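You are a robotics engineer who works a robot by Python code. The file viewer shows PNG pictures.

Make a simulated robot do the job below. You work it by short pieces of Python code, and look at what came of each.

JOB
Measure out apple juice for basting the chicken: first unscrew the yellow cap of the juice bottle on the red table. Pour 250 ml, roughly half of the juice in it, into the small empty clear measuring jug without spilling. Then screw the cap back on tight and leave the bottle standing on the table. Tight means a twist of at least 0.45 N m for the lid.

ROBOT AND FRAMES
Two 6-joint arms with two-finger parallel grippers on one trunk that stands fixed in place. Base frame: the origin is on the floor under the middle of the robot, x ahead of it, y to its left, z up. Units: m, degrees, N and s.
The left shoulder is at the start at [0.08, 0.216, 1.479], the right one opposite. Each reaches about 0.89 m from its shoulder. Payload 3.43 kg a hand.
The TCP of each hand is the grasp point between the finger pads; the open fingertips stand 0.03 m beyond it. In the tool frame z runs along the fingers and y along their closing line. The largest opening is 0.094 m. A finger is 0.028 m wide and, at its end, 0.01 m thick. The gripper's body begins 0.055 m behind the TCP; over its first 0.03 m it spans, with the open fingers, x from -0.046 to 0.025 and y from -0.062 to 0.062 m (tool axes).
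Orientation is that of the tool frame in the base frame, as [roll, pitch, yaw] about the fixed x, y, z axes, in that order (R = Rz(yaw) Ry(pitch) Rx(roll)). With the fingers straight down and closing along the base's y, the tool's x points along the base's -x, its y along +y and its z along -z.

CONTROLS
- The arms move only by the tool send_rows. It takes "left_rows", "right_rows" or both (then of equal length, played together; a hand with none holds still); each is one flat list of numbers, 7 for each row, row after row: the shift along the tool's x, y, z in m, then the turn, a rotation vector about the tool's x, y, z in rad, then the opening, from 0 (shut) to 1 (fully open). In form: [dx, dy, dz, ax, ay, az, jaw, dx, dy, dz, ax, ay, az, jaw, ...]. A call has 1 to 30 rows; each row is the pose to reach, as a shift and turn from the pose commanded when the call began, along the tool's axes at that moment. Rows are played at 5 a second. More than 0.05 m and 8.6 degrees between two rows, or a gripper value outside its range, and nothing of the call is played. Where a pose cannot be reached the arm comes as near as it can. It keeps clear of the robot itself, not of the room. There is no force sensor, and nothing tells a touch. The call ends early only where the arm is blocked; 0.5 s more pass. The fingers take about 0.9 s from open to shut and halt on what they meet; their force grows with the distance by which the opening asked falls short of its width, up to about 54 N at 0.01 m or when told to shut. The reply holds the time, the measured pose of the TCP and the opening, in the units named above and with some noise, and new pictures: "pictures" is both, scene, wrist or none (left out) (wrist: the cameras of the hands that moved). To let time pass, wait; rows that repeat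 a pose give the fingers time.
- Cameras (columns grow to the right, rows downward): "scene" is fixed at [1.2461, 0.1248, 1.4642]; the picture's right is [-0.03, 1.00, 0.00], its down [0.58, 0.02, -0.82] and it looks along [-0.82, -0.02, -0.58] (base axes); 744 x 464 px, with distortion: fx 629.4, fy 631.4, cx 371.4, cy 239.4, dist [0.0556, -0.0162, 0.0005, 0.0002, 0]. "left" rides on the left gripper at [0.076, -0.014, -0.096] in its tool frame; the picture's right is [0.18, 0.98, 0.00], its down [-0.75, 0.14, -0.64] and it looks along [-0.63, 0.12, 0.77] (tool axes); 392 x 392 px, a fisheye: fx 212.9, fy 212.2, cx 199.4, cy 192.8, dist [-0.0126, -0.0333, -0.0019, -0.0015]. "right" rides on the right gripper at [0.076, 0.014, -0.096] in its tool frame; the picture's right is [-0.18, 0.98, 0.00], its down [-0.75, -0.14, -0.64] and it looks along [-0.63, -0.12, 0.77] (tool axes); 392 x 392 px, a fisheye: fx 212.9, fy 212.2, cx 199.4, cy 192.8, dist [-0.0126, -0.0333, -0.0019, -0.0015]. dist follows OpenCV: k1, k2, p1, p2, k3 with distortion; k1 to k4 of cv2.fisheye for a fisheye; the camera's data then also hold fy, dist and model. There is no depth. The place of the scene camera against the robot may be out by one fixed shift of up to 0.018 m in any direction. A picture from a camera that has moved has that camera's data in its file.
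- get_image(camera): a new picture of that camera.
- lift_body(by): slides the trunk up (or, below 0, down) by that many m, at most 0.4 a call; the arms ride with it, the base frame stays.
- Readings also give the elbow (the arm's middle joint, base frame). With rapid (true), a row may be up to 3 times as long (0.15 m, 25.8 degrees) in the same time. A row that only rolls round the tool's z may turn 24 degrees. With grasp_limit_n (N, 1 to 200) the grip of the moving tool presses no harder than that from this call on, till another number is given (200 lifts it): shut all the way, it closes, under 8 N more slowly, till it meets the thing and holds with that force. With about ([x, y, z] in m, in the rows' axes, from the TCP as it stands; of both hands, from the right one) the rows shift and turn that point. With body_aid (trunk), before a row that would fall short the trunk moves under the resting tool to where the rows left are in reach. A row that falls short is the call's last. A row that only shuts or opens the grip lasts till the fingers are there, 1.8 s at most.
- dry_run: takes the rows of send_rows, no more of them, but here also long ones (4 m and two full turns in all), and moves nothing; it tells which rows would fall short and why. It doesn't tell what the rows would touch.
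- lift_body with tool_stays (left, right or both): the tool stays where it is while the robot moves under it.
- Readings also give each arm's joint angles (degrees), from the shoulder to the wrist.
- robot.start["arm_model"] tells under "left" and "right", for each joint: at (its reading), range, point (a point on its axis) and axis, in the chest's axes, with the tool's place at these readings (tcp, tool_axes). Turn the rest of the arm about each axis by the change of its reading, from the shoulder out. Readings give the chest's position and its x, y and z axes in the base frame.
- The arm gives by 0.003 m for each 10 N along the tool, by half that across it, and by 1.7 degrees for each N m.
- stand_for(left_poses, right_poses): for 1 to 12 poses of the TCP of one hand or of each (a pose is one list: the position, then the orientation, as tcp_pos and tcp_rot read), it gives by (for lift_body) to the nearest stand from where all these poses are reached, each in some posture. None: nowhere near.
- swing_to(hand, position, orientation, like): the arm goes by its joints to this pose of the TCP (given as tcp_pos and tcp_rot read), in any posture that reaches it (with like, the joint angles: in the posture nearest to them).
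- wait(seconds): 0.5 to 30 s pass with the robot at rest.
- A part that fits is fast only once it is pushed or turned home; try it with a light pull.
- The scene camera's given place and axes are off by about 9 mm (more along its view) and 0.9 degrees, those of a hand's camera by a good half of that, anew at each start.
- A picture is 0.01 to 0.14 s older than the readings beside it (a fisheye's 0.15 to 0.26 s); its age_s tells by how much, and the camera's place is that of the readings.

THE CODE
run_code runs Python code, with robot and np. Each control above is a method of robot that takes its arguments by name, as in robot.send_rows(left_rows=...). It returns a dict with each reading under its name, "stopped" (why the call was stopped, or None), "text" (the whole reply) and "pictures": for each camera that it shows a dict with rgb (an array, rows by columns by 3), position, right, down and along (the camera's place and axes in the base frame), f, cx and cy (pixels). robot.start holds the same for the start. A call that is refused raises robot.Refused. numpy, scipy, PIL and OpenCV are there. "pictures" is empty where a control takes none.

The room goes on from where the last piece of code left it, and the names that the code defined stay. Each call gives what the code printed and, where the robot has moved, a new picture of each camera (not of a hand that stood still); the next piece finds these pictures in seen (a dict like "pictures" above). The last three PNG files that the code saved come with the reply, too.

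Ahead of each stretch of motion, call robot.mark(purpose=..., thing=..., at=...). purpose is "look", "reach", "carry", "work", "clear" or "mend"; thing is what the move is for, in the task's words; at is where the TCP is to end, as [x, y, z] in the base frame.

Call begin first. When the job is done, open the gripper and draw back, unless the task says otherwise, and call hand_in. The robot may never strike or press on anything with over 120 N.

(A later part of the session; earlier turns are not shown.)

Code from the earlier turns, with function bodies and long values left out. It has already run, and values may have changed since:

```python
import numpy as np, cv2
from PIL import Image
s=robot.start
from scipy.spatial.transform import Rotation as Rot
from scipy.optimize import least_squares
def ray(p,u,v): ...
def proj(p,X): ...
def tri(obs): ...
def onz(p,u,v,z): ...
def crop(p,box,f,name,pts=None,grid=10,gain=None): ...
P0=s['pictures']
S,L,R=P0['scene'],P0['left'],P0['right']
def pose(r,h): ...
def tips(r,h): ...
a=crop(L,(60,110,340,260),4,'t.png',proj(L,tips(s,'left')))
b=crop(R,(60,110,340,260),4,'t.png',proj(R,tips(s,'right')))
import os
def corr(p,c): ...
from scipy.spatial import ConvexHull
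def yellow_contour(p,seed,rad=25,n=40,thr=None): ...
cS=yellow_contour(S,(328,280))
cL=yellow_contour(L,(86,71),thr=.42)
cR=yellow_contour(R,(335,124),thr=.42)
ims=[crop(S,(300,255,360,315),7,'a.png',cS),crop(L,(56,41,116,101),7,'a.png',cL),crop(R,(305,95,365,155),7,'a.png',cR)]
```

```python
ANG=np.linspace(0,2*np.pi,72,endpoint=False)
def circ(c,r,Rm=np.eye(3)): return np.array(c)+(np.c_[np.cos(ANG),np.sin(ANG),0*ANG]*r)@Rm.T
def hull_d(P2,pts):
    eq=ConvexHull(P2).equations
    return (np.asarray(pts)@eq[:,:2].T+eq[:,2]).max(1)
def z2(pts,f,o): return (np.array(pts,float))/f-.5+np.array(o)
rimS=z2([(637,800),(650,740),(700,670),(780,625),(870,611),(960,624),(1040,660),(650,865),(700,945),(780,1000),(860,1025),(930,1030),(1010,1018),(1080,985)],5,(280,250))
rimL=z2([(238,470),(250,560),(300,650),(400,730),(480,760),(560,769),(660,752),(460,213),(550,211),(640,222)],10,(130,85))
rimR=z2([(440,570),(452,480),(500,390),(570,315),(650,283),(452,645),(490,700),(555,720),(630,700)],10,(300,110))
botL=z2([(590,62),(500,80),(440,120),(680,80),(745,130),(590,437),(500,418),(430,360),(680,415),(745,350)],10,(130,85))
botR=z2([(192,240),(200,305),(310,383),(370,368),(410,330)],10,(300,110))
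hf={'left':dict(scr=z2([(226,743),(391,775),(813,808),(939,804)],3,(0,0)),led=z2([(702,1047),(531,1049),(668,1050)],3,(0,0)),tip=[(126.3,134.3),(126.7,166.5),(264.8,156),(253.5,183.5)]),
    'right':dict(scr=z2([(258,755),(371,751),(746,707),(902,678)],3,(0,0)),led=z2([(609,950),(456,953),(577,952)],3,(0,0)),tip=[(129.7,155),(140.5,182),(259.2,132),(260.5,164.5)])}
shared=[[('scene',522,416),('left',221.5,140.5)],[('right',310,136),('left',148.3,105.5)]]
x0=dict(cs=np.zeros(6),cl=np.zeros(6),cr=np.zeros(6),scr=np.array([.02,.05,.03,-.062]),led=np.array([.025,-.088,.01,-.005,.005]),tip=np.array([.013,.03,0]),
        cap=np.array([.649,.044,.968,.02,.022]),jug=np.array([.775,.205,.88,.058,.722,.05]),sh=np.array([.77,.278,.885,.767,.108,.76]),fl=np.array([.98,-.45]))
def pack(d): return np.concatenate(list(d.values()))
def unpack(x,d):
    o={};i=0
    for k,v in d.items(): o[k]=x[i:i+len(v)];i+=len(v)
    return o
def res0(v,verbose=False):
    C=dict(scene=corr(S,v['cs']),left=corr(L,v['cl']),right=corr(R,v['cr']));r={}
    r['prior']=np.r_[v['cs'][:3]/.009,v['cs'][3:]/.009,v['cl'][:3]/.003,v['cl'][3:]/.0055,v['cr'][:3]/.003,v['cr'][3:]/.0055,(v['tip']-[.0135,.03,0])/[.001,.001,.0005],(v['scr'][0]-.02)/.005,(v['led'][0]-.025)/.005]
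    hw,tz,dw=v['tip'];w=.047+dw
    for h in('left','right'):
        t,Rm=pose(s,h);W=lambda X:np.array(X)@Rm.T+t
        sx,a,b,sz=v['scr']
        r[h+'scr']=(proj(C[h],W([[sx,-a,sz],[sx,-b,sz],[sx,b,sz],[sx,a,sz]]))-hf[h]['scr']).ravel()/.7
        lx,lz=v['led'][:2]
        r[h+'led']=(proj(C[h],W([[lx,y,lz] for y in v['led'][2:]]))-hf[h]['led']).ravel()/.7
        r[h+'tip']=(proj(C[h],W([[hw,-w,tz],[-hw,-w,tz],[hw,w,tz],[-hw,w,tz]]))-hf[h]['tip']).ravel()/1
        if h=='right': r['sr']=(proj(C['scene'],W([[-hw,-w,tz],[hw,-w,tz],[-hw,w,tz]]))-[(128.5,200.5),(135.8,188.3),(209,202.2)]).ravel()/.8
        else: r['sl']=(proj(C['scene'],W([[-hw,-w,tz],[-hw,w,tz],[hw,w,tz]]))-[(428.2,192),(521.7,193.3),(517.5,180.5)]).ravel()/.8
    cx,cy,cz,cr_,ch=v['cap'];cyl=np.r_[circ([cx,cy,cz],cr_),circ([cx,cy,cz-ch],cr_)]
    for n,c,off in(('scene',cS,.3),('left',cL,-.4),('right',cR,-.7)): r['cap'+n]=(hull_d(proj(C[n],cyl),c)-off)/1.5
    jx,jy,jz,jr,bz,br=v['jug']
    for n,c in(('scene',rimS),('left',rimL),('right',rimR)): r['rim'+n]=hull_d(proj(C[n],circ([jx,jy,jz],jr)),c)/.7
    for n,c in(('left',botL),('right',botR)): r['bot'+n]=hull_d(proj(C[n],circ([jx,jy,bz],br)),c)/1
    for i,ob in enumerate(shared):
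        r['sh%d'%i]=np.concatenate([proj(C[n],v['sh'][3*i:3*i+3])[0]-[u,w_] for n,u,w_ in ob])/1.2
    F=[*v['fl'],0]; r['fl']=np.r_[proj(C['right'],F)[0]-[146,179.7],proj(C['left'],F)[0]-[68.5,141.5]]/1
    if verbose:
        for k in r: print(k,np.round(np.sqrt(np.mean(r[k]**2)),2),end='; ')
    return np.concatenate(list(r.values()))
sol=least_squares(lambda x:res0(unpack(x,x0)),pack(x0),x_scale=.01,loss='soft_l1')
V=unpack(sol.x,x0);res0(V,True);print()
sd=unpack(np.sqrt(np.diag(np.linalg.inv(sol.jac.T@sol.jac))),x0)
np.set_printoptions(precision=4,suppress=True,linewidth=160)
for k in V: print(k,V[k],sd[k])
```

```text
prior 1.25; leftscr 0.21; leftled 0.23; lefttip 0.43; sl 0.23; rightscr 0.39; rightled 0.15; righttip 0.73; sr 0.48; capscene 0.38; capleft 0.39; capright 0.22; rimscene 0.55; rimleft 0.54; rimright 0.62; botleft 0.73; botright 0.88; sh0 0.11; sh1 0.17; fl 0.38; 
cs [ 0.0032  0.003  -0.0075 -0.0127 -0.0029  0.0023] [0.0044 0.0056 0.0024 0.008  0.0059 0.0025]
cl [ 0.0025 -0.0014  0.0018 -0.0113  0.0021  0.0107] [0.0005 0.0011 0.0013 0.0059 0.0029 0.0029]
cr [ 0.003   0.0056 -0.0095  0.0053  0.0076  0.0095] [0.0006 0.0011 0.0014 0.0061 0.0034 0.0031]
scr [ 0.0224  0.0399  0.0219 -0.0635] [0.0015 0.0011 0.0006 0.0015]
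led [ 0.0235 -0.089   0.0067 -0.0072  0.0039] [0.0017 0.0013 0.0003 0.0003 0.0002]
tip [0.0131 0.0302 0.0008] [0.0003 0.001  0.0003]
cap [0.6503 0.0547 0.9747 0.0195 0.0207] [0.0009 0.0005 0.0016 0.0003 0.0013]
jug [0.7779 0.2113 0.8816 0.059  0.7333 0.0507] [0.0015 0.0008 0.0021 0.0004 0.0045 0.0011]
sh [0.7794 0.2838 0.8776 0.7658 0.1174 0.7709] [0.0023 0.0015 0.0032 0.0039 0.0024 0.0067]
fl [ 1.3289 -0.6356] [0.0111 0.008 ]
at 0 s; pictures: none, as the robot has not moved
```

```python
CAL=dict(scene=V['cs'].copy(),left=V['cl'].copy(),right=V['cr'].copy())
Sc,Lc,Rc=corr(S,CAL['scene']),corr(L,CAL['left']),corr(R,CAL['right'])
def rsq(c,a,b,n,yaw,z):
    ca,sa=np.cos(ANG),np.sin(ANG); rr=(np.abs(ca/a)**n+np.abs(sa/b)**n)**(-1/n)
    x,y=rr*ca,rr*sa
    return np.c_[c[0]+x*np.cos(yaw)-y*np.sin(yaw),c[1]+x*np.sin(yaw)+y*np.cos(yaw),np.full(len(ANG),z)]
# label top edge
ltS=z2([(115,502),(160,530),(230,538),(310,540),(360,525),(392,490),(200,337),(270,336),(340,342),(160,350)],5,(280,250))
ltR=z2([(275,400),(272,330),(283,260),(310,213),(360,198),(420,205),(480,225),(520,265),(524,330),(515,400),(490,455),(440,478),(380,478),(320,470),(285,445)],7,(250,55))
ltL=z2([(330,111),(385,122),(418,155),(422,200),(412,260),(395,305),(360,335),(300,342),(240,335),(260,120)],6,(60,25))
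lbS=z2([(140,772),(180,793),(250,801),(320,803),(365,790),(395,755)],5,(280,250))
btS=z2([(140,815),(165,848),(230,865),(310,871),(360,860),(390,825)],5,(280,250))
btR=z2([(112,240),(112,185),(135,143),(180,124),(125,295)],7,(250,55))
btL=z2([(505,120),(519,155),(514,205),(500,252),(460,106)],6,(60,25))
def rb(x):
    cx,cy,a,b,n,yaw,zt,zb,z0=x;c=(cx,cy);r=[]
    for C,p in((Sc,ltS),(Rc,ltR),(Lc,ltL)): r.append(hull_d(proj(C,rsq(c,a,b,n,yaw,zt)),p))
    r.append(hull_d(proj(Sc,rsq(c,a,b,n,yaw,zb)),lbS))
    for C,p in((Sc,btS),(Rc,btR),(Lc,btL)): r.append(hull_d(proj(C,rsq(c,a-.002,b-.002,n,yaw,z0)),p))
    return np.concatenate(r)
so=least_squares(rb,[.65,.055,.036,.036,4,.1,.86,.76,.735],x_scale=[.01,.01,.01,.01,1,.1,.01,.01,.01])
print(so.x,np.degrees(so.x[5]),np.sqrt(np.mean(so.fun**2)))
cx,cy,a,b,n,yaw,zt,zb,z0=so.x
pts=np.vstack([rsq((cx,cy),a,b,n,yaw,z) for z in(zt,zb,z0)])
crop(Sc,(280,250,390,440),5,'a.png',proj(Sc,pts));crop(Lc,(60,25,160,100),9,'b.png',proj(Lc,pts));crop(Rc,(250,55,360,150),9,'c.png',proj(Rc,pts))
for nm,C,pp in(('L',Lc,[(167,0),(140,18),(115,40),(75,85),(60,114),(80,143),(125,180),(203,242),(285,0),(320,55),(350,140),(363,240)]),('S',Sc,[(205,460),(300,390),(400,315),(450,279),(490,279),(600,340),(720,402)])):
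    print(nm,[onz(C,u,v,.735)[:2].round(3).tolist() for u,v in pp])
print('container',[onz(Lc,u,v,.735)[:2].round(3).tolist() for u,v in [(245,180),(255,165),(285,160),(232,232),(337,178)]])
```

```text
[ 0.6499  0.0543  0.0377  0.0378  3.3384 -0.0716  0.8694  0.7662  0.7352] -4.100981503592646 0.5422563736309017
L [[0.491, 0.115], [0.545, 0.061], [0.605, 0.008], [0.726, -0.102], [0.813, -0.16], [0.907, -0.096], [1.026, 0.048], [1.296, 0.35], [0.406, 0.38], [0.529, 0.508], [0.734, 0.725], [1.231, 1.288]]
S [[0.747, -0.111], [0.627, 0.0], [0.461, 0.15], [0.362, 0.242], [0.36, 0.314], [0.509, 0.471], [0.628, 0.608]]
container [[0.963, 0.417], [0.904, 0.43], [0.867, 0.517], [1.214, 0.448], [0.886, 0.757]]
at 0 s; pictures: a.png, b.png, c.png
```

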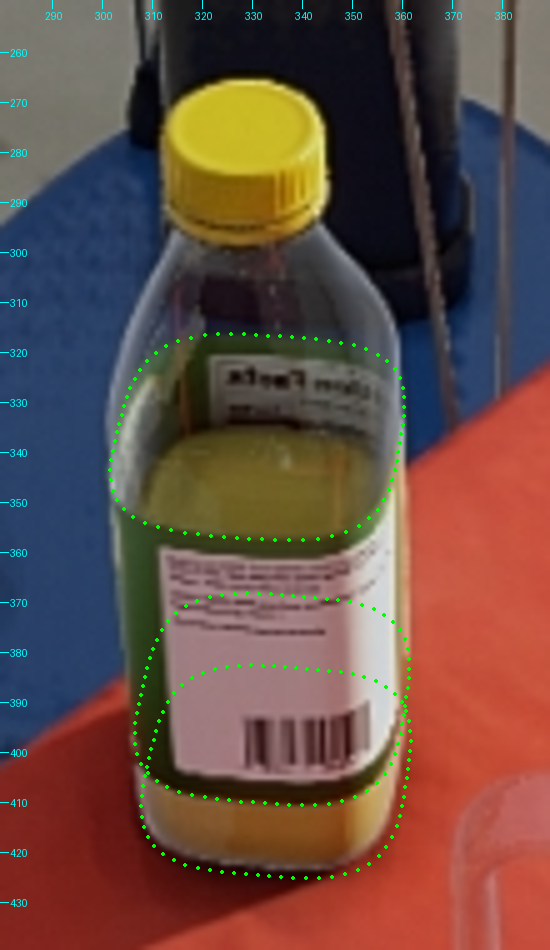

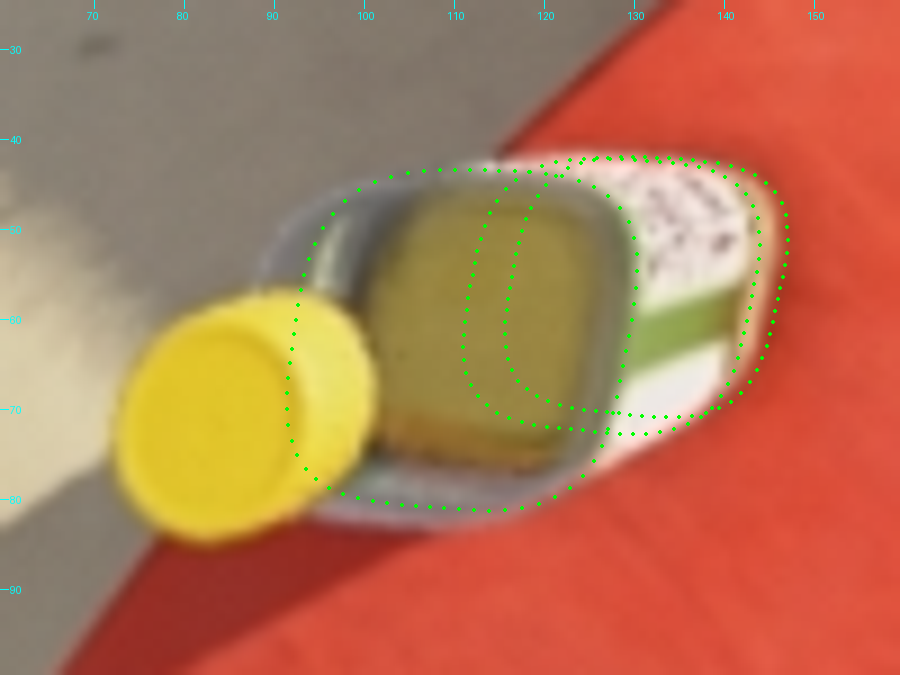

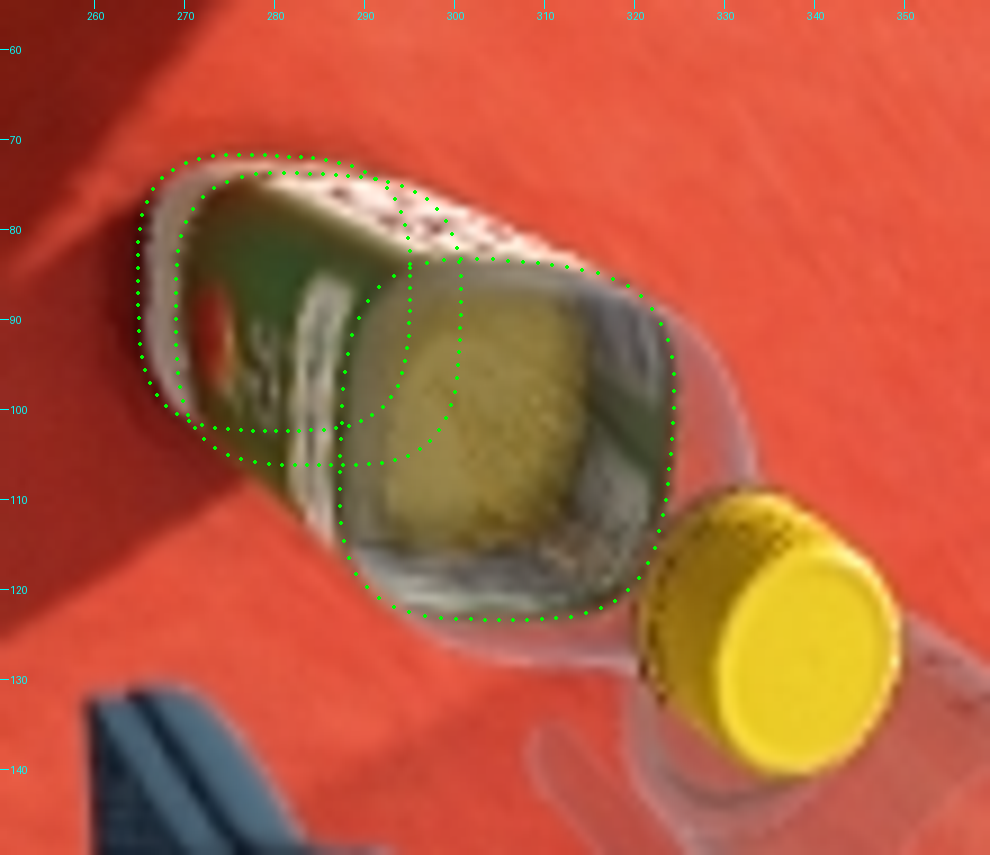

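```python
AM=s['arm_model'];JI=[0,1,3,4,5,6]
def fk(h,q,cz,allp=False):
    m=AM[h];Rm=np.eye(3);t=np.zeros(3);pts=[]
    for i in range(7):
        ax=np.array(m['axis'][i]);p=np.array(m['point'][i]);pts.append(Rm@p+t+[0.0006,0.0004,cz])
        if i==2: continue
        Ri=Rot.from_rotvec(ax/np.linalg.norm(ax)*np.radians(q[i]-m['at'][i])).as_matrix()
        t=t+Rm@(p-Ri@p);Rm=Rm@Ri
    T=Rm@np.array(m['tcp'])+t+[0.0006,0.0004,cz];A=Rm@np.array(m['tool_axes']).T
    return (T,A,pts) if allp else (T,A)
def ik(h,T,A,cz,q0):
    q0=np.array(q0,float)
    def f(x):
        q=np.zeros(7);q[JI]=x;t,a=fk(h,q,cz);return np.r_[(t-T)*5,Rot.from_matrix(a@A.T).as_rotvec()]
    so=least_squares(f,q0[JI],method='lm');q=np.zeros(7);q[JI]=so.x
    rg=np.array(AM[h]['range'])[JI];mg=np.minimum(so.x-rg[:,0],rg[:,1]-so.x).min()
    return q,np.linalg.norm(so.fun),mg
def Rz(d): return Rot.from_euler('z',d,degrees=True).as_matrix()
def Ry(d): return Rot.from_euler('y',d,degrees=True).as_matrix()
def Rx(d): return Rot.from_euler('x',d,degrees=True).as_matrix()
DOWN=np.diag([-1.,1,-1])
def side(yaw,tilt): return Rz(yaw)@Ry(-(90-tilt))@DOWN
print(side(0,20))
B=np.array([.650,.0545,.735]);BY=-4.1
for cz in(1.25,1.28,1.31,1.34,1.37):
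    print('cz',cz)
    for z in(.965,1.02):
        print('  L',z,*ik('left',np.array([.65,.0545,z]),DOWN,cz,s['left_joint angles']))
    for al in(0,10,20):
        A=side(BY,al)
        print('  R',al,*ik('right',B+[-.005,0,.095],A,cz,[-30,30,0,40,60,-40,-60]))
```

```text
[[-0.342   0.      0.9397]
 [ 0.      1.      0.    ]
 [-0.9397  0.     -0.342 ]]
cz 1.25
  L 0.965 [ -15.8167   49.3633    0.       70.7834    0.003  -120.1775   15.8258] 6.068025912783184e-16 -5.1775415627174795
  L 1.02 [ -15.8163   53.8787    0.       72.4444    0.0035 -126.3539   15.8262] 1.0301480668110682e-15 -11.353909426891917
  R 0 [-38.3025  18.8393   0.      61.6067  79.7156  43.2615 -76.0092] 1.6974605396618783e-15 59.6066575338317
  R 10 [-38.0368  17.7486   0.      69.771  102.1377  42.5185 -97.3383] 1.912813013020251e-15 61.86225953371405
  R 20 [ -37.2712   18.3246    0.       75.1571  121.7556   46.9238 -115.4201] 1.3714251820156792e-15 42.244443217793645
cz 1.28
  L 0.965 [ -15.8169   47.2978    0.       69.1171    0.0028 -116.4457   15.8256] 1.0066764052663515e-15 -1.445745651627675
  L 1.02 [ -15.8165   51.305     0.       71.7568    0.0032 -123.0926   15.826 ] 2.3703311860749644e-15 -8.092558420419792
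  R 0 [-38.3034  21.1022   0.      52.4342  72.7735  44.909  -66.3571] 2.670983467738484e-15 50.43419645513383
  R 10 [-38.0387  18.985    0.      62.4373  95.4469  41.5848 -88.3366] 2.5359575241717895e-15 60.437250453174954
  R 20 [ -37.2733   18.8976    0.       68.9022  116.8858   44.1381 -108.4755] 2.0623006105200237e-15 47.114188978641465
cz 1.31
  L 0.965 [ -15.8172   45.5481    0.       66.8757    0.0026 -112.4547   15.8255] 1.2991964380238746e-15 2.5453109821198723
  L 1.02 [ -15.8167   48.9984    0.       70.544     0.003  -119.5733   15.8258] 1.3153649137228567e-15 -4.5732906104855005
  R 0 [-38.304   25.0042   0.      40.0483  65.2205  47.9604 -55.4195] 2.4472996005193484e-15 38.04828300485705
  R 10 [-38.0405  21.0976   0.      53.5342  87.757   41.3948 -78.0828] 2.072639708992577e-15 51.53421203568532
  R 20 [ -37.2755   20.1205    0.       61.5697  110.864    41.6609 -100.2639] 1.549793841847909e-15 53.13598623589246
cz 1.34
  L 0.965 [ -15.8174   44.1513    0.       64.0064    0.0024 -108.1885   15.8253] 1.2656628770433263e-15 6.811497674353916
  L 1.02 [ -15.817    46.9834    0.       68.7847    0.0027 -115.7988   15.8256] 1.4147849139397887e-15 -0.798830844383275
  R 0 [-38.245   36.1672   0.      12.4858  54.1105  55.9459 -37.471 ] 0.008957263959100141 10.4857746627856
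  R 10 [-38.042   24.7071   0.      41.7222  78.6486  42.3702 -65.8699] 3.3934800088272625e-15 39.722225169349805
  R 20 [-37.2778  22.2388   0.      52.6233 103.2478  39.6526 -90.2367] 2.2631311831489082e-15 50.623337894867824
cz 1.37
  L 0.965 [ -15.8176   43.1575    0.       60.4246    0.0022 -103.6129   15.8251] 2.391452928278239e-16 11.387148239203867
  L 1.02 [ -15.8172   45.2897    0.       66.4429    0.0025 -111.7634   15.8254] 4.1603051957854897e-16 3.236585612574956
  R 0 [-37.692   34.8479   0.      12.4854  53.2952  53.2531 -36.1467] 0.09366825077671177 10.485422974000969
  R 10 [-38.0429  35.2885   0.      15.2798  63.4928  47.5887 -44.5895] 2.183805883631215e-15 13.279791282797332
  R 20 [-37.2804  25.9188   0.      40.626   93.0708  38.4662 -77.1534] 2.006962331552879e-15 38.62601523851885
at 0 s; pictures: none, as the robot has not moved
```

```python
# bottle outline check
def prof(z): # half width, exponent (z above the table)
    return np.interp(z,[0,.006,.15,.165,.18,.195,.21,.217,.238],[.032,.0375,.0375,.036,.0315,.025,.018,.0165,.0165]),np.interp(z,[0,.15,.21],[3.4,3.4,2])
zs=np.r_[np.arange(.135,.222,.008)]
pts=np.vstack([rsq(B[:2],prof(z)[0],prof(z)[0],prof(z)[1],np.radians(BY),B[2]+z) for z in zs])
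crop(Sc,(290,255,375,370),9,'a.png',proj(Sc,pts[np.abs(pts[:,0]-B[0])<.004]))
for z in (.82,.83,.84):
    print(z,proj(Sc,[[B[0]-.036,B[1],z]]))
g=np.mgrid[-.04:.04:.002,-.04:.04:.002,.003:.237:.002].reshape(3,-1).T+np.random.RandomState(0).uniform(0,.002,(1,3))
g=g+np.random.RandomState(1).uniform(-.001,.001,g.shape)
hw,nn=prof(g[:,2]);hw=hw-.0015
INS=g[(np.abs(g[:,0]/hw)**nn+np.abs(g[:,1]/hw)**nn)<1];dv=.008
print('cap ml',len(INS)*dv,[(z,round((INS[:,2]<z).sum()*dv)) for z in(.09,.1,.11)])
for th in range(66,98,3):
    up=np.array([0,-np.sin(np.radians(th)),np.cos(np.radians(th))]);lip=np.array([0,.015,.237])
    print(th,round(((INS-lip)@up<0).sum()*dv),end=' | ')
print()
J=np.array([.778,.2113,.882])
def pourpose(th,psi,lip,al,gz=.095,back=.005):
    Rb=Rz(psi)@Rx(-th)   # bottle frame: y = pouring side
    o=lip-Rb@np.array([0,.015,.237])
    return o+Rb@np.array([-back,0,gz]),Rb@side(0,al)
for cz in(1.2,1.25,1.3,1.33):
  for psi in(-30,-15,0,15):
    out=[]
    for th in(40,70,92):
        lip=J+Rz(psi)@np.array([0,-.025,.045 if th>60 else .1])
        q,e,m=ik('right',*pourpose(th,psi,lip,15),cz,[-35,30,0,50,90,40,-80-th*.3]);out.append((q.round().astype(int).tolist(),round(e/5,3)))
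    print(cz,psi,out)
```

```text
0.82 [[334.9875 343.2796]]
0.83 [[334.7282 338.2056]]
0.84 [[334.4653 333.0668]]
cap ml 884.568 [(0.09, 406), (0.1, 453), (0.11, 500)]
66 811 | 69 786 | 72 750 | 75 699 | 78 622 | 81 524 | 84 423 | 87 323 | 90 224 | 93 130 | 96 52 | 
1.2 -30 [([-43, 61, 0, 12, 100, 76, -116], np.float64(0.017)), ([-43, 60, 0, 12, 94, 84, -143], np.float64(0.009)), ([-43, 60, 0, 18, 89, 88, -170], np.float64(0.0))]
1.2 -15 [([-39, 51, 0, 31, 99, 63, -128], np.float64(0.0)), ([-38, 46, 0, 39, 93, 67, -157], np.float64(0.0)), ([-38, 45, 0, 48, 90, 68, -184], np.float64(0.0))]
1.2 0 [([-34, 44, 0, 45, 105, 45, -141], np.float64(0.0)), ([-32, 42, 0, 47, 96, 47, -164], np.float64(0.0)), ([-32, 41, 0, 54, 94, 48, -189], np.float64(0.0))]
1.2 15 [([-28, 45, 0, 44, 115, 25, -153], np.float64(0.0)), ([-26, 44, 0, 43, 95, 26, -164], np.float64(0.0)), ([-26, 43, 0, 51, 97, 27, -190], np.float64(0.0))]
1.25 -30 [([-43, 57, 0, 12, 99, 73, -113], np.float64(0.032)), ([-43, 56, 0, 12, 94, 80, -139], np.float64(0.024)), ([-43, 58, 0, 12, 89, 85, -163], np.float64(0.014))]
1.25 -15 [([-39, 56, 0, 12, 92, 60, -113], np.float64(0.01)), ([-38, 55, 0, 12, 86, 66, -138], np.float64(0.004)), ([-38, 48, 0, 33, 86, 68, -172], np.float64(0.0))]
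1.25 0 [([-34, 50, 0, 25, 90, 43, -120], np.float64(0.0)), ([-32, 46, 0, 29, 83, 47, -145], np.float64(0.0)), ([-32, 43, 0, 43, 85, 48, -175], np.float64(0.0))]
1.25 15 [([-28, 51, 0, 23, 81, 23, -116], np.float64(0.0)), ([-26, 53, 0, 16, 61, 30, -125], np.float64(0.0)), ([-26, 45, 0, 38, 75, 27, -166], np.float64(0.0))]
1.3 -30 [([-42, 54, 0, 12, 99, 69, -109], np.float64(0.05)), ([-42, 53, 0, 12, 94, 76, -136], np.float64(0.042)), ([-43, 55, 0, 12, 89, 82, -159], np.float64(0.03))]
1.3 -15 [([-38, 53, 0, 12, 90, 56, -109], np.float64(0.028)), ([-37, 51, 0, 12, 85, 62, -134], np.float64(0.023)), ([-38, 54, 0, 12, 80, 68, -156], np.float64(0.009))]
1.3 0 [([-33, 52, 0, 12, 80, 40, -106], np.float64(0.018)), ([-32, 51, 0, 12, 72, 46, -129], np.float64(0.015)), ([-32, 53, 0, 12, 68, 52, -150], np.float64(0.001))]
1.3 15 [([-28, 52, 0, 12, 63, 23, -96], np.float64(0.02)), ([-26, 51, 0, 12, 54, 29, -117], np.float64(0.022)), ([-26, 53, 0, 12, 50, 34, -136], np.float64(0.006))]
1.33 -30 [([-42, 52, 0, 12, 99, 66, -108], np.float64(0.061)), ([-42, 51, 0, 12, 94, 74, -134], np.float64(0.053)), ([-42, 53, 0, 12, 89, 80, -157], np.float64(0.04))]
1.33 -15 [([-38, 51, 0, 12, 90, 53, -107], np.float64(0.041)), ([-37, 49, 0, 12, 84, 60, -133], np.float64(0.035)), ([-38, 52, 0, 12, 80, 66, -154], np.float64(0.021))]
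1.33 0 [([-33, 50, 0, 12, 78, 38, -104], np.float64(0.031)), ([-31, 49, 0, 12, 71, 44, -127], np.float64(0.029)), ([-32, 51, 0, 12, 67, 50, -148], np.float64(0.013))]
1.33 15 [([-27, 51, 0, 12, 60, 22, -93], np.float64(0.035)), ([-25, 50, 0, 12, 52, 28, -115], np.float64(0.037)), ([-26, 52, 0, 12, 48, 33, -134], np.float64(0.02))]
at 0 s; pictures: a.png
```

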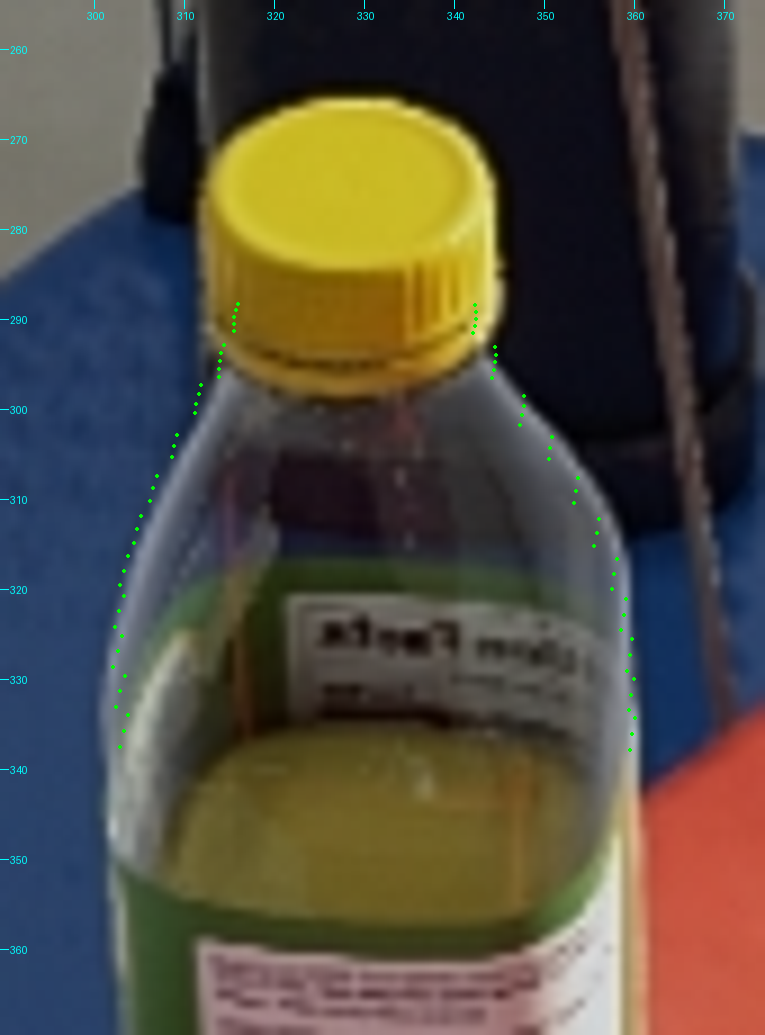

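```python
LOG=[]
def show(r):
    print('t',r['clock'],'stopped',r['stopped'],'chest z',r['chest position'][2])
    for h in('left','right'):
        t,A=pose(r,h);ct,cA=CMD[h]
        print(h,t,r[h+'_tcp_rot'],'w',r[h+'_gripper_width'],'q',r[h+'_joint angles'],'| err mm',((t-ct)*1000).round(1),'deg',np.degrees(Rot.from_matrix(A@cA.T).as_rotvec()).round(2))
CMD={h:pose(s,h) for h in('left','right')}
JAW=dict(left=1.,right=1.)
robot.mark(purpose='reach',thing='juice bottle',at=[.645,.055,.835])
r=robot.lift_body(by=-0.118)
for h in CMD: CMD[h]=(CMD[h][0]+[0,0,-.118],CMD[h][1])
show(r);r1=r
P1={c:robot.get_image(camera=c) for c in('scene','left','right')}
print(P1['left'].keys())
```

```text
t 2.0 stopped None chest z 1.3611
left [0.6818 0.2158 1.0362] [180.0, 0.0, 180.0] w 0.094 q [0.0, 48.5, 0.0, 65.1, 0.0, -113.6, 0.0] | err mm [-0.9 -0.9  0.4] deg [0. 0. 0.]
right [ 0.6162 -0.1324  0.978 ] [180.0, 0.0, -179.9] w 0.0941 q [-8.8, 35.0, 0.0, 79.5, 0.0, -114.5, 8.7] | err mm [ 0.3 -0.8  0.3] deg [0. 0. 0.]
dict_keys(['stopped', 'text', 'taken', 'pictures'])
at 2 s; pictures: scene, right, left
```

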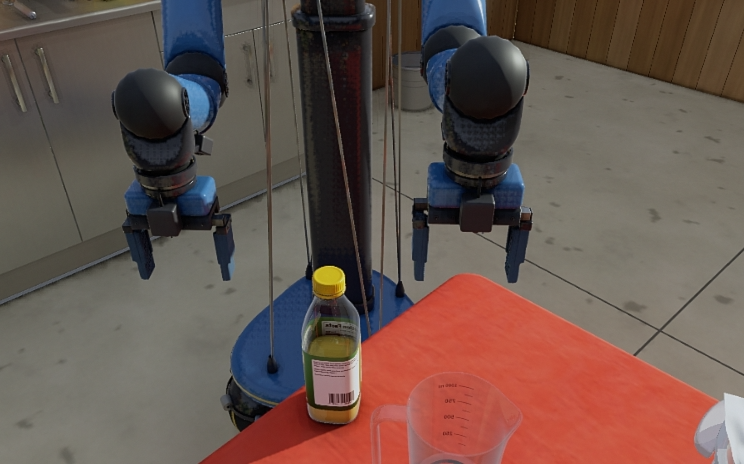

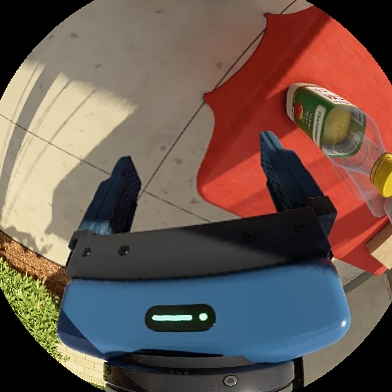

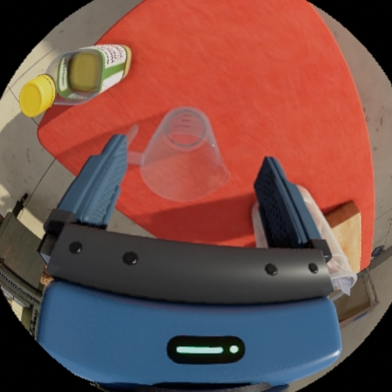

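```python
P1={c:P1[c]['pictures'][c] for c in P1}
S1,L1,R1=[corr(P1[c],CAL[c]) for c in('scene','left','right')]
for c in('left','right'):
    print(P1[c]['position'],seen[c]['position'],P0[c]['position'])
def capcyl(c,r=.0195,h=.0207,A=np.eye(3)): return np.r_[circ(c,r,A),circ(np.array(c)-A[:,2]*h,r,A)]
cyl=capcyl(V['cap'][:3]);body=np.vstack([rsq((cx,cy),a,b,n,yaw,z) for z in(zt,z0)])
jx,jy,jz,jr,bz,br=V['jug'];jug=np.r_[circ([jx,jy,jz],jr),circ([jx,jy,bz],br)]
allp=np.r_[cyl,body,jug]
crop(L1,(10,30,240,210),5,'a.png',proj(L1,allp))
crop(R1,(270,70,392,225),6,'b.png',proj(R1,allp))
crop(S1,(110,200,540,300),3,'c.png',proj(S1,np.r_[tips(r1,'left'),tips(r1,'right')]))
```

```text
[0.6052 0.2023 1.1331] [0.6052 0.2023 1.1331] [0.6064 0.2027 1.2509]
[ 0.5397 -0.1183  1.0741] [ 0.5397 -0.1183  1.0741] [ 0.54   -0.119   1.1902]
at 2 s; pictures: a.png, b.png, c.png
```

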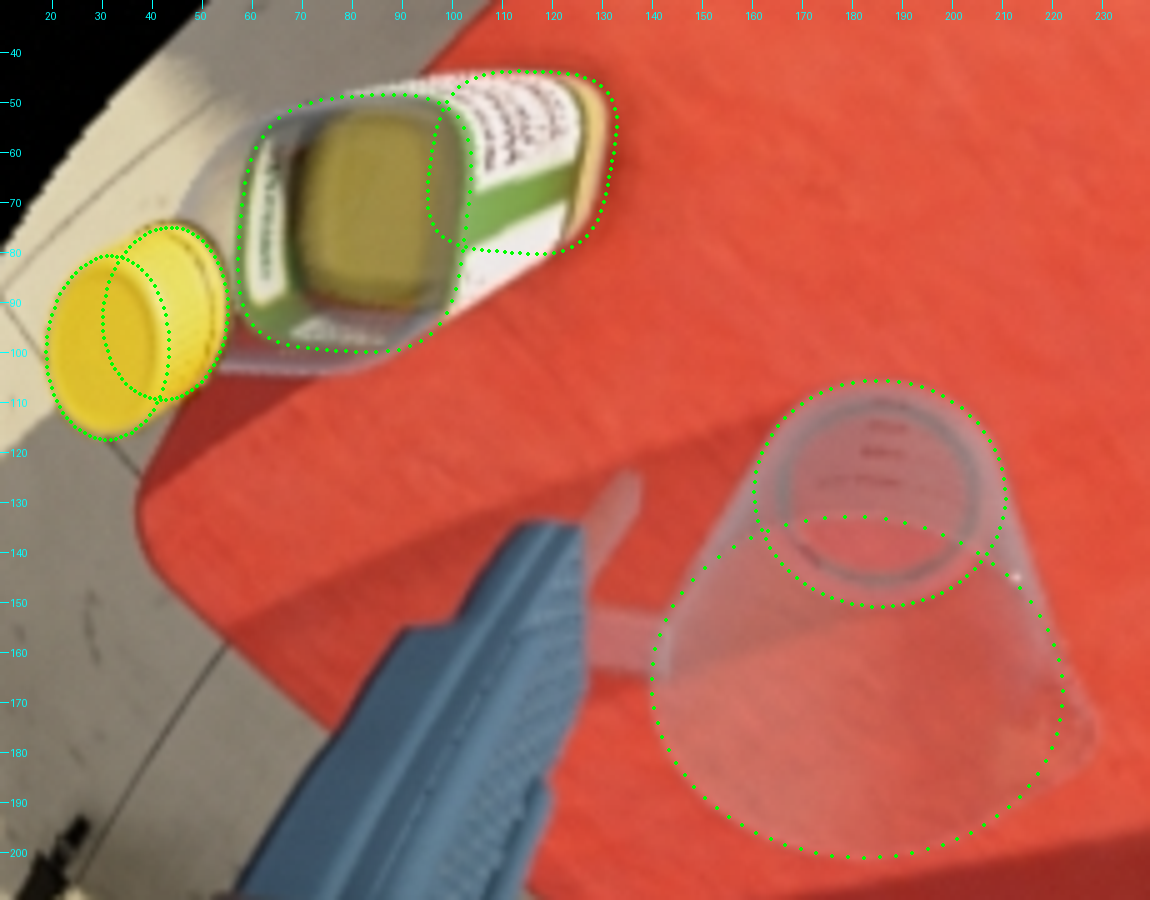

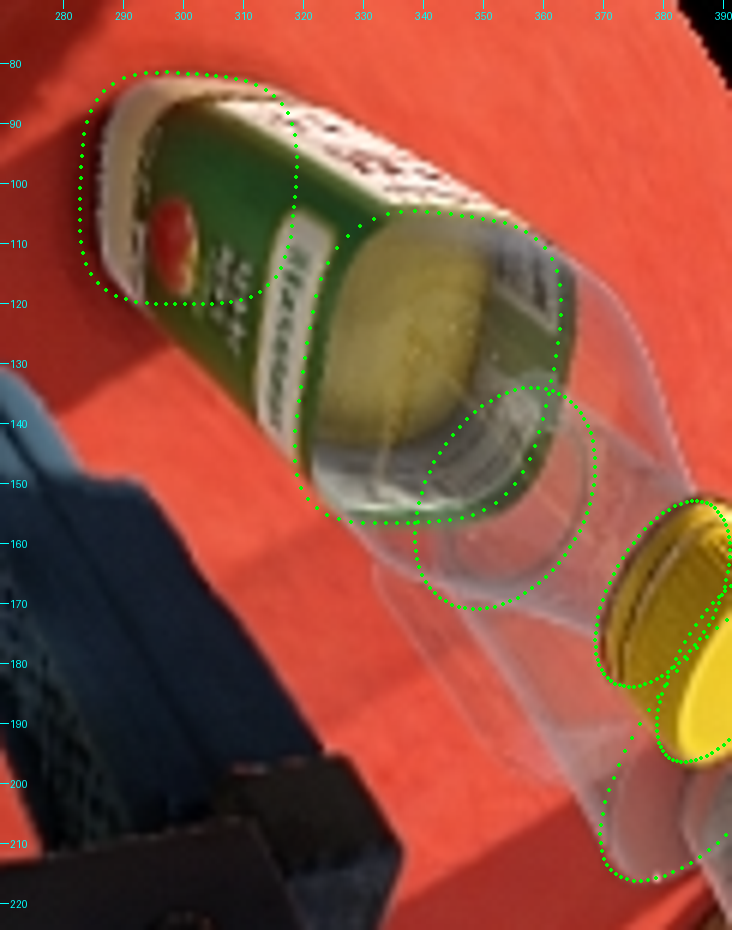

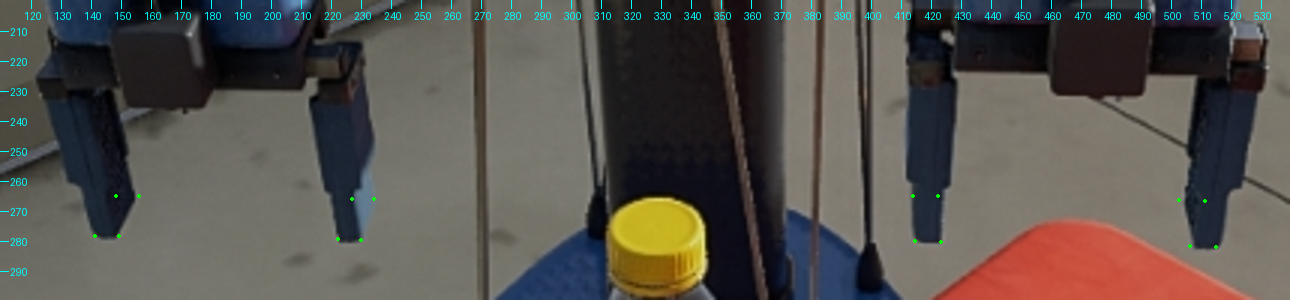

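```python
def torows(h,path,jaws):
    t0,A0=CMD[h];out=[]
    jaws=np.broadcast_to(jaws,(len(path),))
    for (t,A),j in zip(path,jaws):
        out+=[*(A0.T@(t-t0)),*Rot.from_matrix(A0.T@A).as_rotvec(),float(j)]
    return [float(x) for x in out]
def send(left=None,right=None,lj=None,rj=None,dry=False,quiet=False,**kw):
    a={}
    if left is not None: a['left_rows']=torows('left',left,JAW['left'] if lj is None else lj)
    if right is not None: a['right_rows']=torows('right',right,JAW['right'] if rj is None else rj)
    if dry:
        r=robot.dry_run(**a);print(r['text']);return r
    r=robot.send_rows(**a,**kw)
    for h,p in(('left',left),('right',right)):
        if p is not None: CMD[h]=p[-1];JAW[h]=a[h+'_rows'][-1]
    LOG.append((r,dict(CMD)))
    if r['stopped'] : print('STOPPED',r['text'])
    if not quiet: show(r)
    return r
def trap(n,ramp=3):
    v=np.minimum(np.minimum(np.arange(1,n+1),np.arange(n,0,-1))/(ramp+1),1);return np.cumsum(v)/v.sum()
def bez(P,u):
    P=[np.array(p,float) for p in P]
    while len(P)>1: P=[a*(1-u)+b*u for a,b in zip(P,P[1:])]
    return P[0]
def slerp(A,Bm,u): return A@Rot.from_rotvec(u*Rot.from_matrix(A.T@Bm).as_rotvec()).as_matrix()
def checkik(h,path,q0,cz,step=3):
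    q=q0
    for i,(t,A) in enumerate(path):
        q,e,m=ik(h,t,A,cz,q)
        if i%step==0 or i==len(path)-1: print(i,t.round(3),q.round(),'err',round(e,4),'margin',round(m,1))
    return q
CMD={h:((CMD[h][0]+pose(r1,h)[0])/2,DOWN if h=='left' else Rz(.07)@DOWN) for h in CMD}
B=np.array([.650,.055,.735]);GA=side(BY,15);GT=B+Rz(BY)@np.array([-.005,0,.10])
PRE=GT-GA[:,2]*.075
N=26
tR,AR=CMD['right'];pathR=[(bez([tR,[.55,-.10,.93],PRE-GA[:,2]*.06,PRE],u),slerp(AR,GA,min(1,u*1.1))) for u in trap(N)]
tL,AL=CMD['left'];HOV=np.array([.6503,.055,1.025]);LY0=-178
pathL=[(bez([tL,HOV+[0,0,.008],HOV],u**1.3),Rz(LY0*u)@DOWN) for u in trap(N)]
checkik('right',pathR,r1['right_joint angles'],1.361);checkik('left',pathL,r1['left_joint angles'],1.361)
# least clearance of right finger boxes to the bottle axis
def fingerpts(t,A,w=.047): return np.array([t+A@np.array([x,sy*(w+dy),z]) for x in(-.014,.014) for sy in(-1,1) for dy in(0,.02) for z in(-.05,0,.03)])
print([round(np.min(np.linalg.norm(fingerpts(*p)[:,:2]-B[:2],axis=1)),3) for p in pathR])
send(left=pathL,right=pathR,lj=np.linspace(1,.65,N),dry=True);
```

```text
0 [ 0.614 -0.131  0.976] [  -9.   34.    0.   81.   -0. -114.    9.] err 0.0 margin 1.1
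3 [ 0.596 -0.117  0.962] [ -12.   26.    0.   91.   -2. -108.   11.] err 0.0 margin 6.7
6 [ 0.575 -0.09   0.942] [-17.  17.   0.  99.  -6. -98.  16.] err 0.0 margin 17.2
9 [ 0.559 -0.057  0.923] [-24.  10.   0. 102. -13. -85.  23.] err 0.0 margin 30.1
12 [ 0.548 -0.022  0.904] [-31.   6.   0. 101. -23. -72.  33.] err 0.0 margin 43.2
15 [0.544 0.011 0.887] [-38.   4.   0.  94. -37. -60.  48.] err 0.0 margin 52.7
18 [0.546 0.039 0.872] [-43.   5.   0.  84. -55. -52.  66.] err 0.0 margin 62.7
21 [0.557 0.056 0.861] [-45.   9.   0.  71. -77. -49.  88.] err 0.0 margin 61.5
24 [0.571 0.061 0.855] [-45.  12.   0.  65. -81. -47.  94.] err 0.0 margin 62.3
25 [0.573 0.061 0.854] [-44.  12.   0.  65. -81. -47.  94.] err 0.0 margin 62.5
0 [0.682 0.215 1.036] [  -0.   48.    0.   65.   -0. -113.   -2.] err 0.0 margin 1.6
3 [0.679 0.199 1.036] [  -2.   48.    0.   66.   -0. -114.  -18.] err 0.0 margin 1.1
6 [0.673 0.17  1.035] [  -4.   47.    0.   67.   -0. -115.  -38.] err 0.0 margin 0.4
9 [0.667 0.14  1.034] [  -7.   46.    0.   68.   -0. -115.  -58.] err 0.0 margin 0.1
12 [0.662 0.112 1.033] [ -10.   46.    0.   69.    0. -115.  -79.] err 0.0 margin 0.0
15 [0.657 0.088 1.031] [ -13.   46.    0.   69.    0. -115. -100.] err 0.0 margin 0.2
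18 [0.653 0.069 1.029] [ -14.   46.    0.   68.    0. -114. -121.] err 0.0 margin 0.6
21 [0.651 0.058 1.027] [ -15.   46.    0.   68.    0. -114. -143.] err 0.0 margin 1.0
24 [0.65  0.055 1.025] [ -16.   46.    0.   68.    0. -114. -160.] err 0.0 margin 1.3
25 [0.65  0.055 1.025] [ -16.   46.    0.   68.    0. -114. -162.] err 0.0 margin 1.3
[np.float64(0.121), np.float64(0.119), np.float64(0.116), np.float64(0.111), np.float64(0.106), np.float64(0.1), np.float64(0.094), np.float64(0.088), np.float64(0.082), np.float64(0.078), np.float64(0.074), np.float64(0.071), np.float64(0.07), np.float64(0.07), np.float64(0.072), np.float64(0.072), np.float64(0.072), np.float64(0.073), np.float64(0.074), np.float64(0.074), np.float64(0.074), np.float64(0.073), np.float64(0.071), np.float64(0.068), np.float64(0.066), np.float64(0.065)]
every row is in reach
at 2 s; pictures: scene
```

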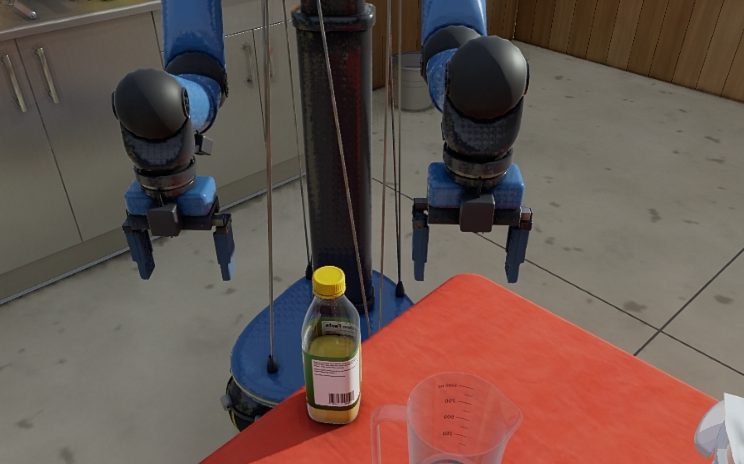

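```python
HOV=np.array([.6503,.055,1.02])
pathL=[(bez([tL,HOV+[0,0,.002],HOV],u**1.3),Rz(LY0*u)@DOWN) for u in trap(N)]
robot.mark(purpose='reach',thing='juice bottle and its yellow cap',at=GT.tolist())
r2=send(left=pathL,right=pathR,lj=np.linspace(1,.65,N))
```

```text
t 7.6 stopped None chest z 1.3611
left [0.6503 0.0543 1.0215] [-179.9, 0.0, 1.8] w 0.0608 q [-15.8, 46.0, 0.0, 67.0, -0.1, -113.2, -162.3] | err mm [ 0.  -0.7  1.5] deg [ 0.1  0.  -0.2]
right [0.5736 0.0605 0.8535] [179.4, 74.9, 175.6] w 0.0941 q [-44.4, 12.0, 0.0, 65.2, -81.3, -46.8, 93.7] | err mm [ 0.8 -0.  -0.9] deg [0.16 0.09 0.28]
at 8 s; pictures: scene, right, left
```

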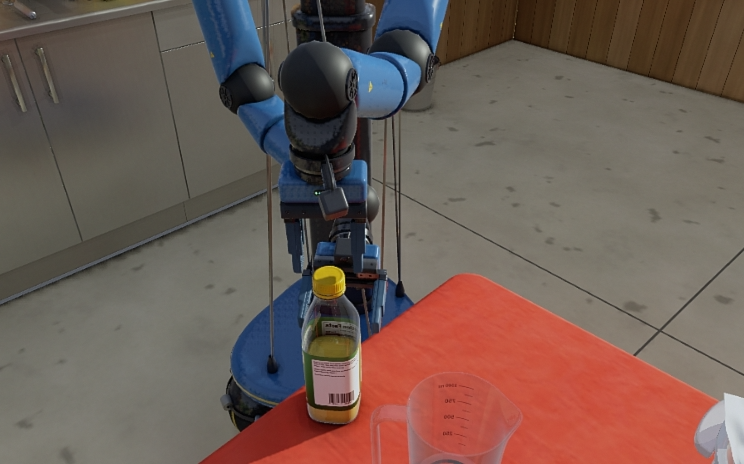

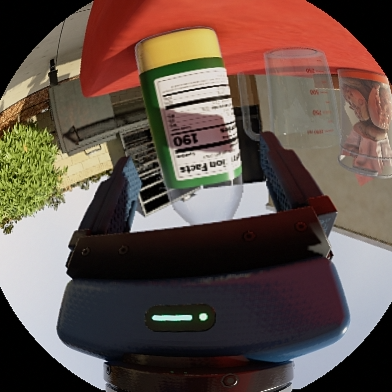

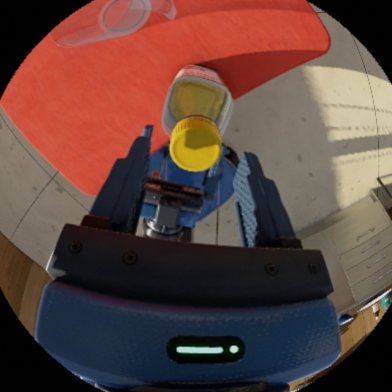

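```python
P2=dict(seen)
S2,L2,R2=[corr(P2[c],CAL[c]) for c in('scene','left','right')]
body=np.vstack([rsq((cx,cy),a,b,n,yaw,z) for z in(zt,zb,z0)])
allp=np.r_[cyl,body,jug]
crop(L2,(130,50,270,190),7,'a.png',proj(L2,allp))
crop(R2,(110,10,350,230),5,'b.png',proj(R2,allp))
crop(S2,(270,200,400,340),7,'c.png',proj(S2,np.r_[tips(r2,'left'),tips(r2,'right'),cyl]))
print(P2['left']['position'],P2['right']['position'])
```

```text
[0.728  0.0714 1.1154] [0.4615 0.0818 0.8048]
at 8 s; pictures: a.png, b.png, c.png
```

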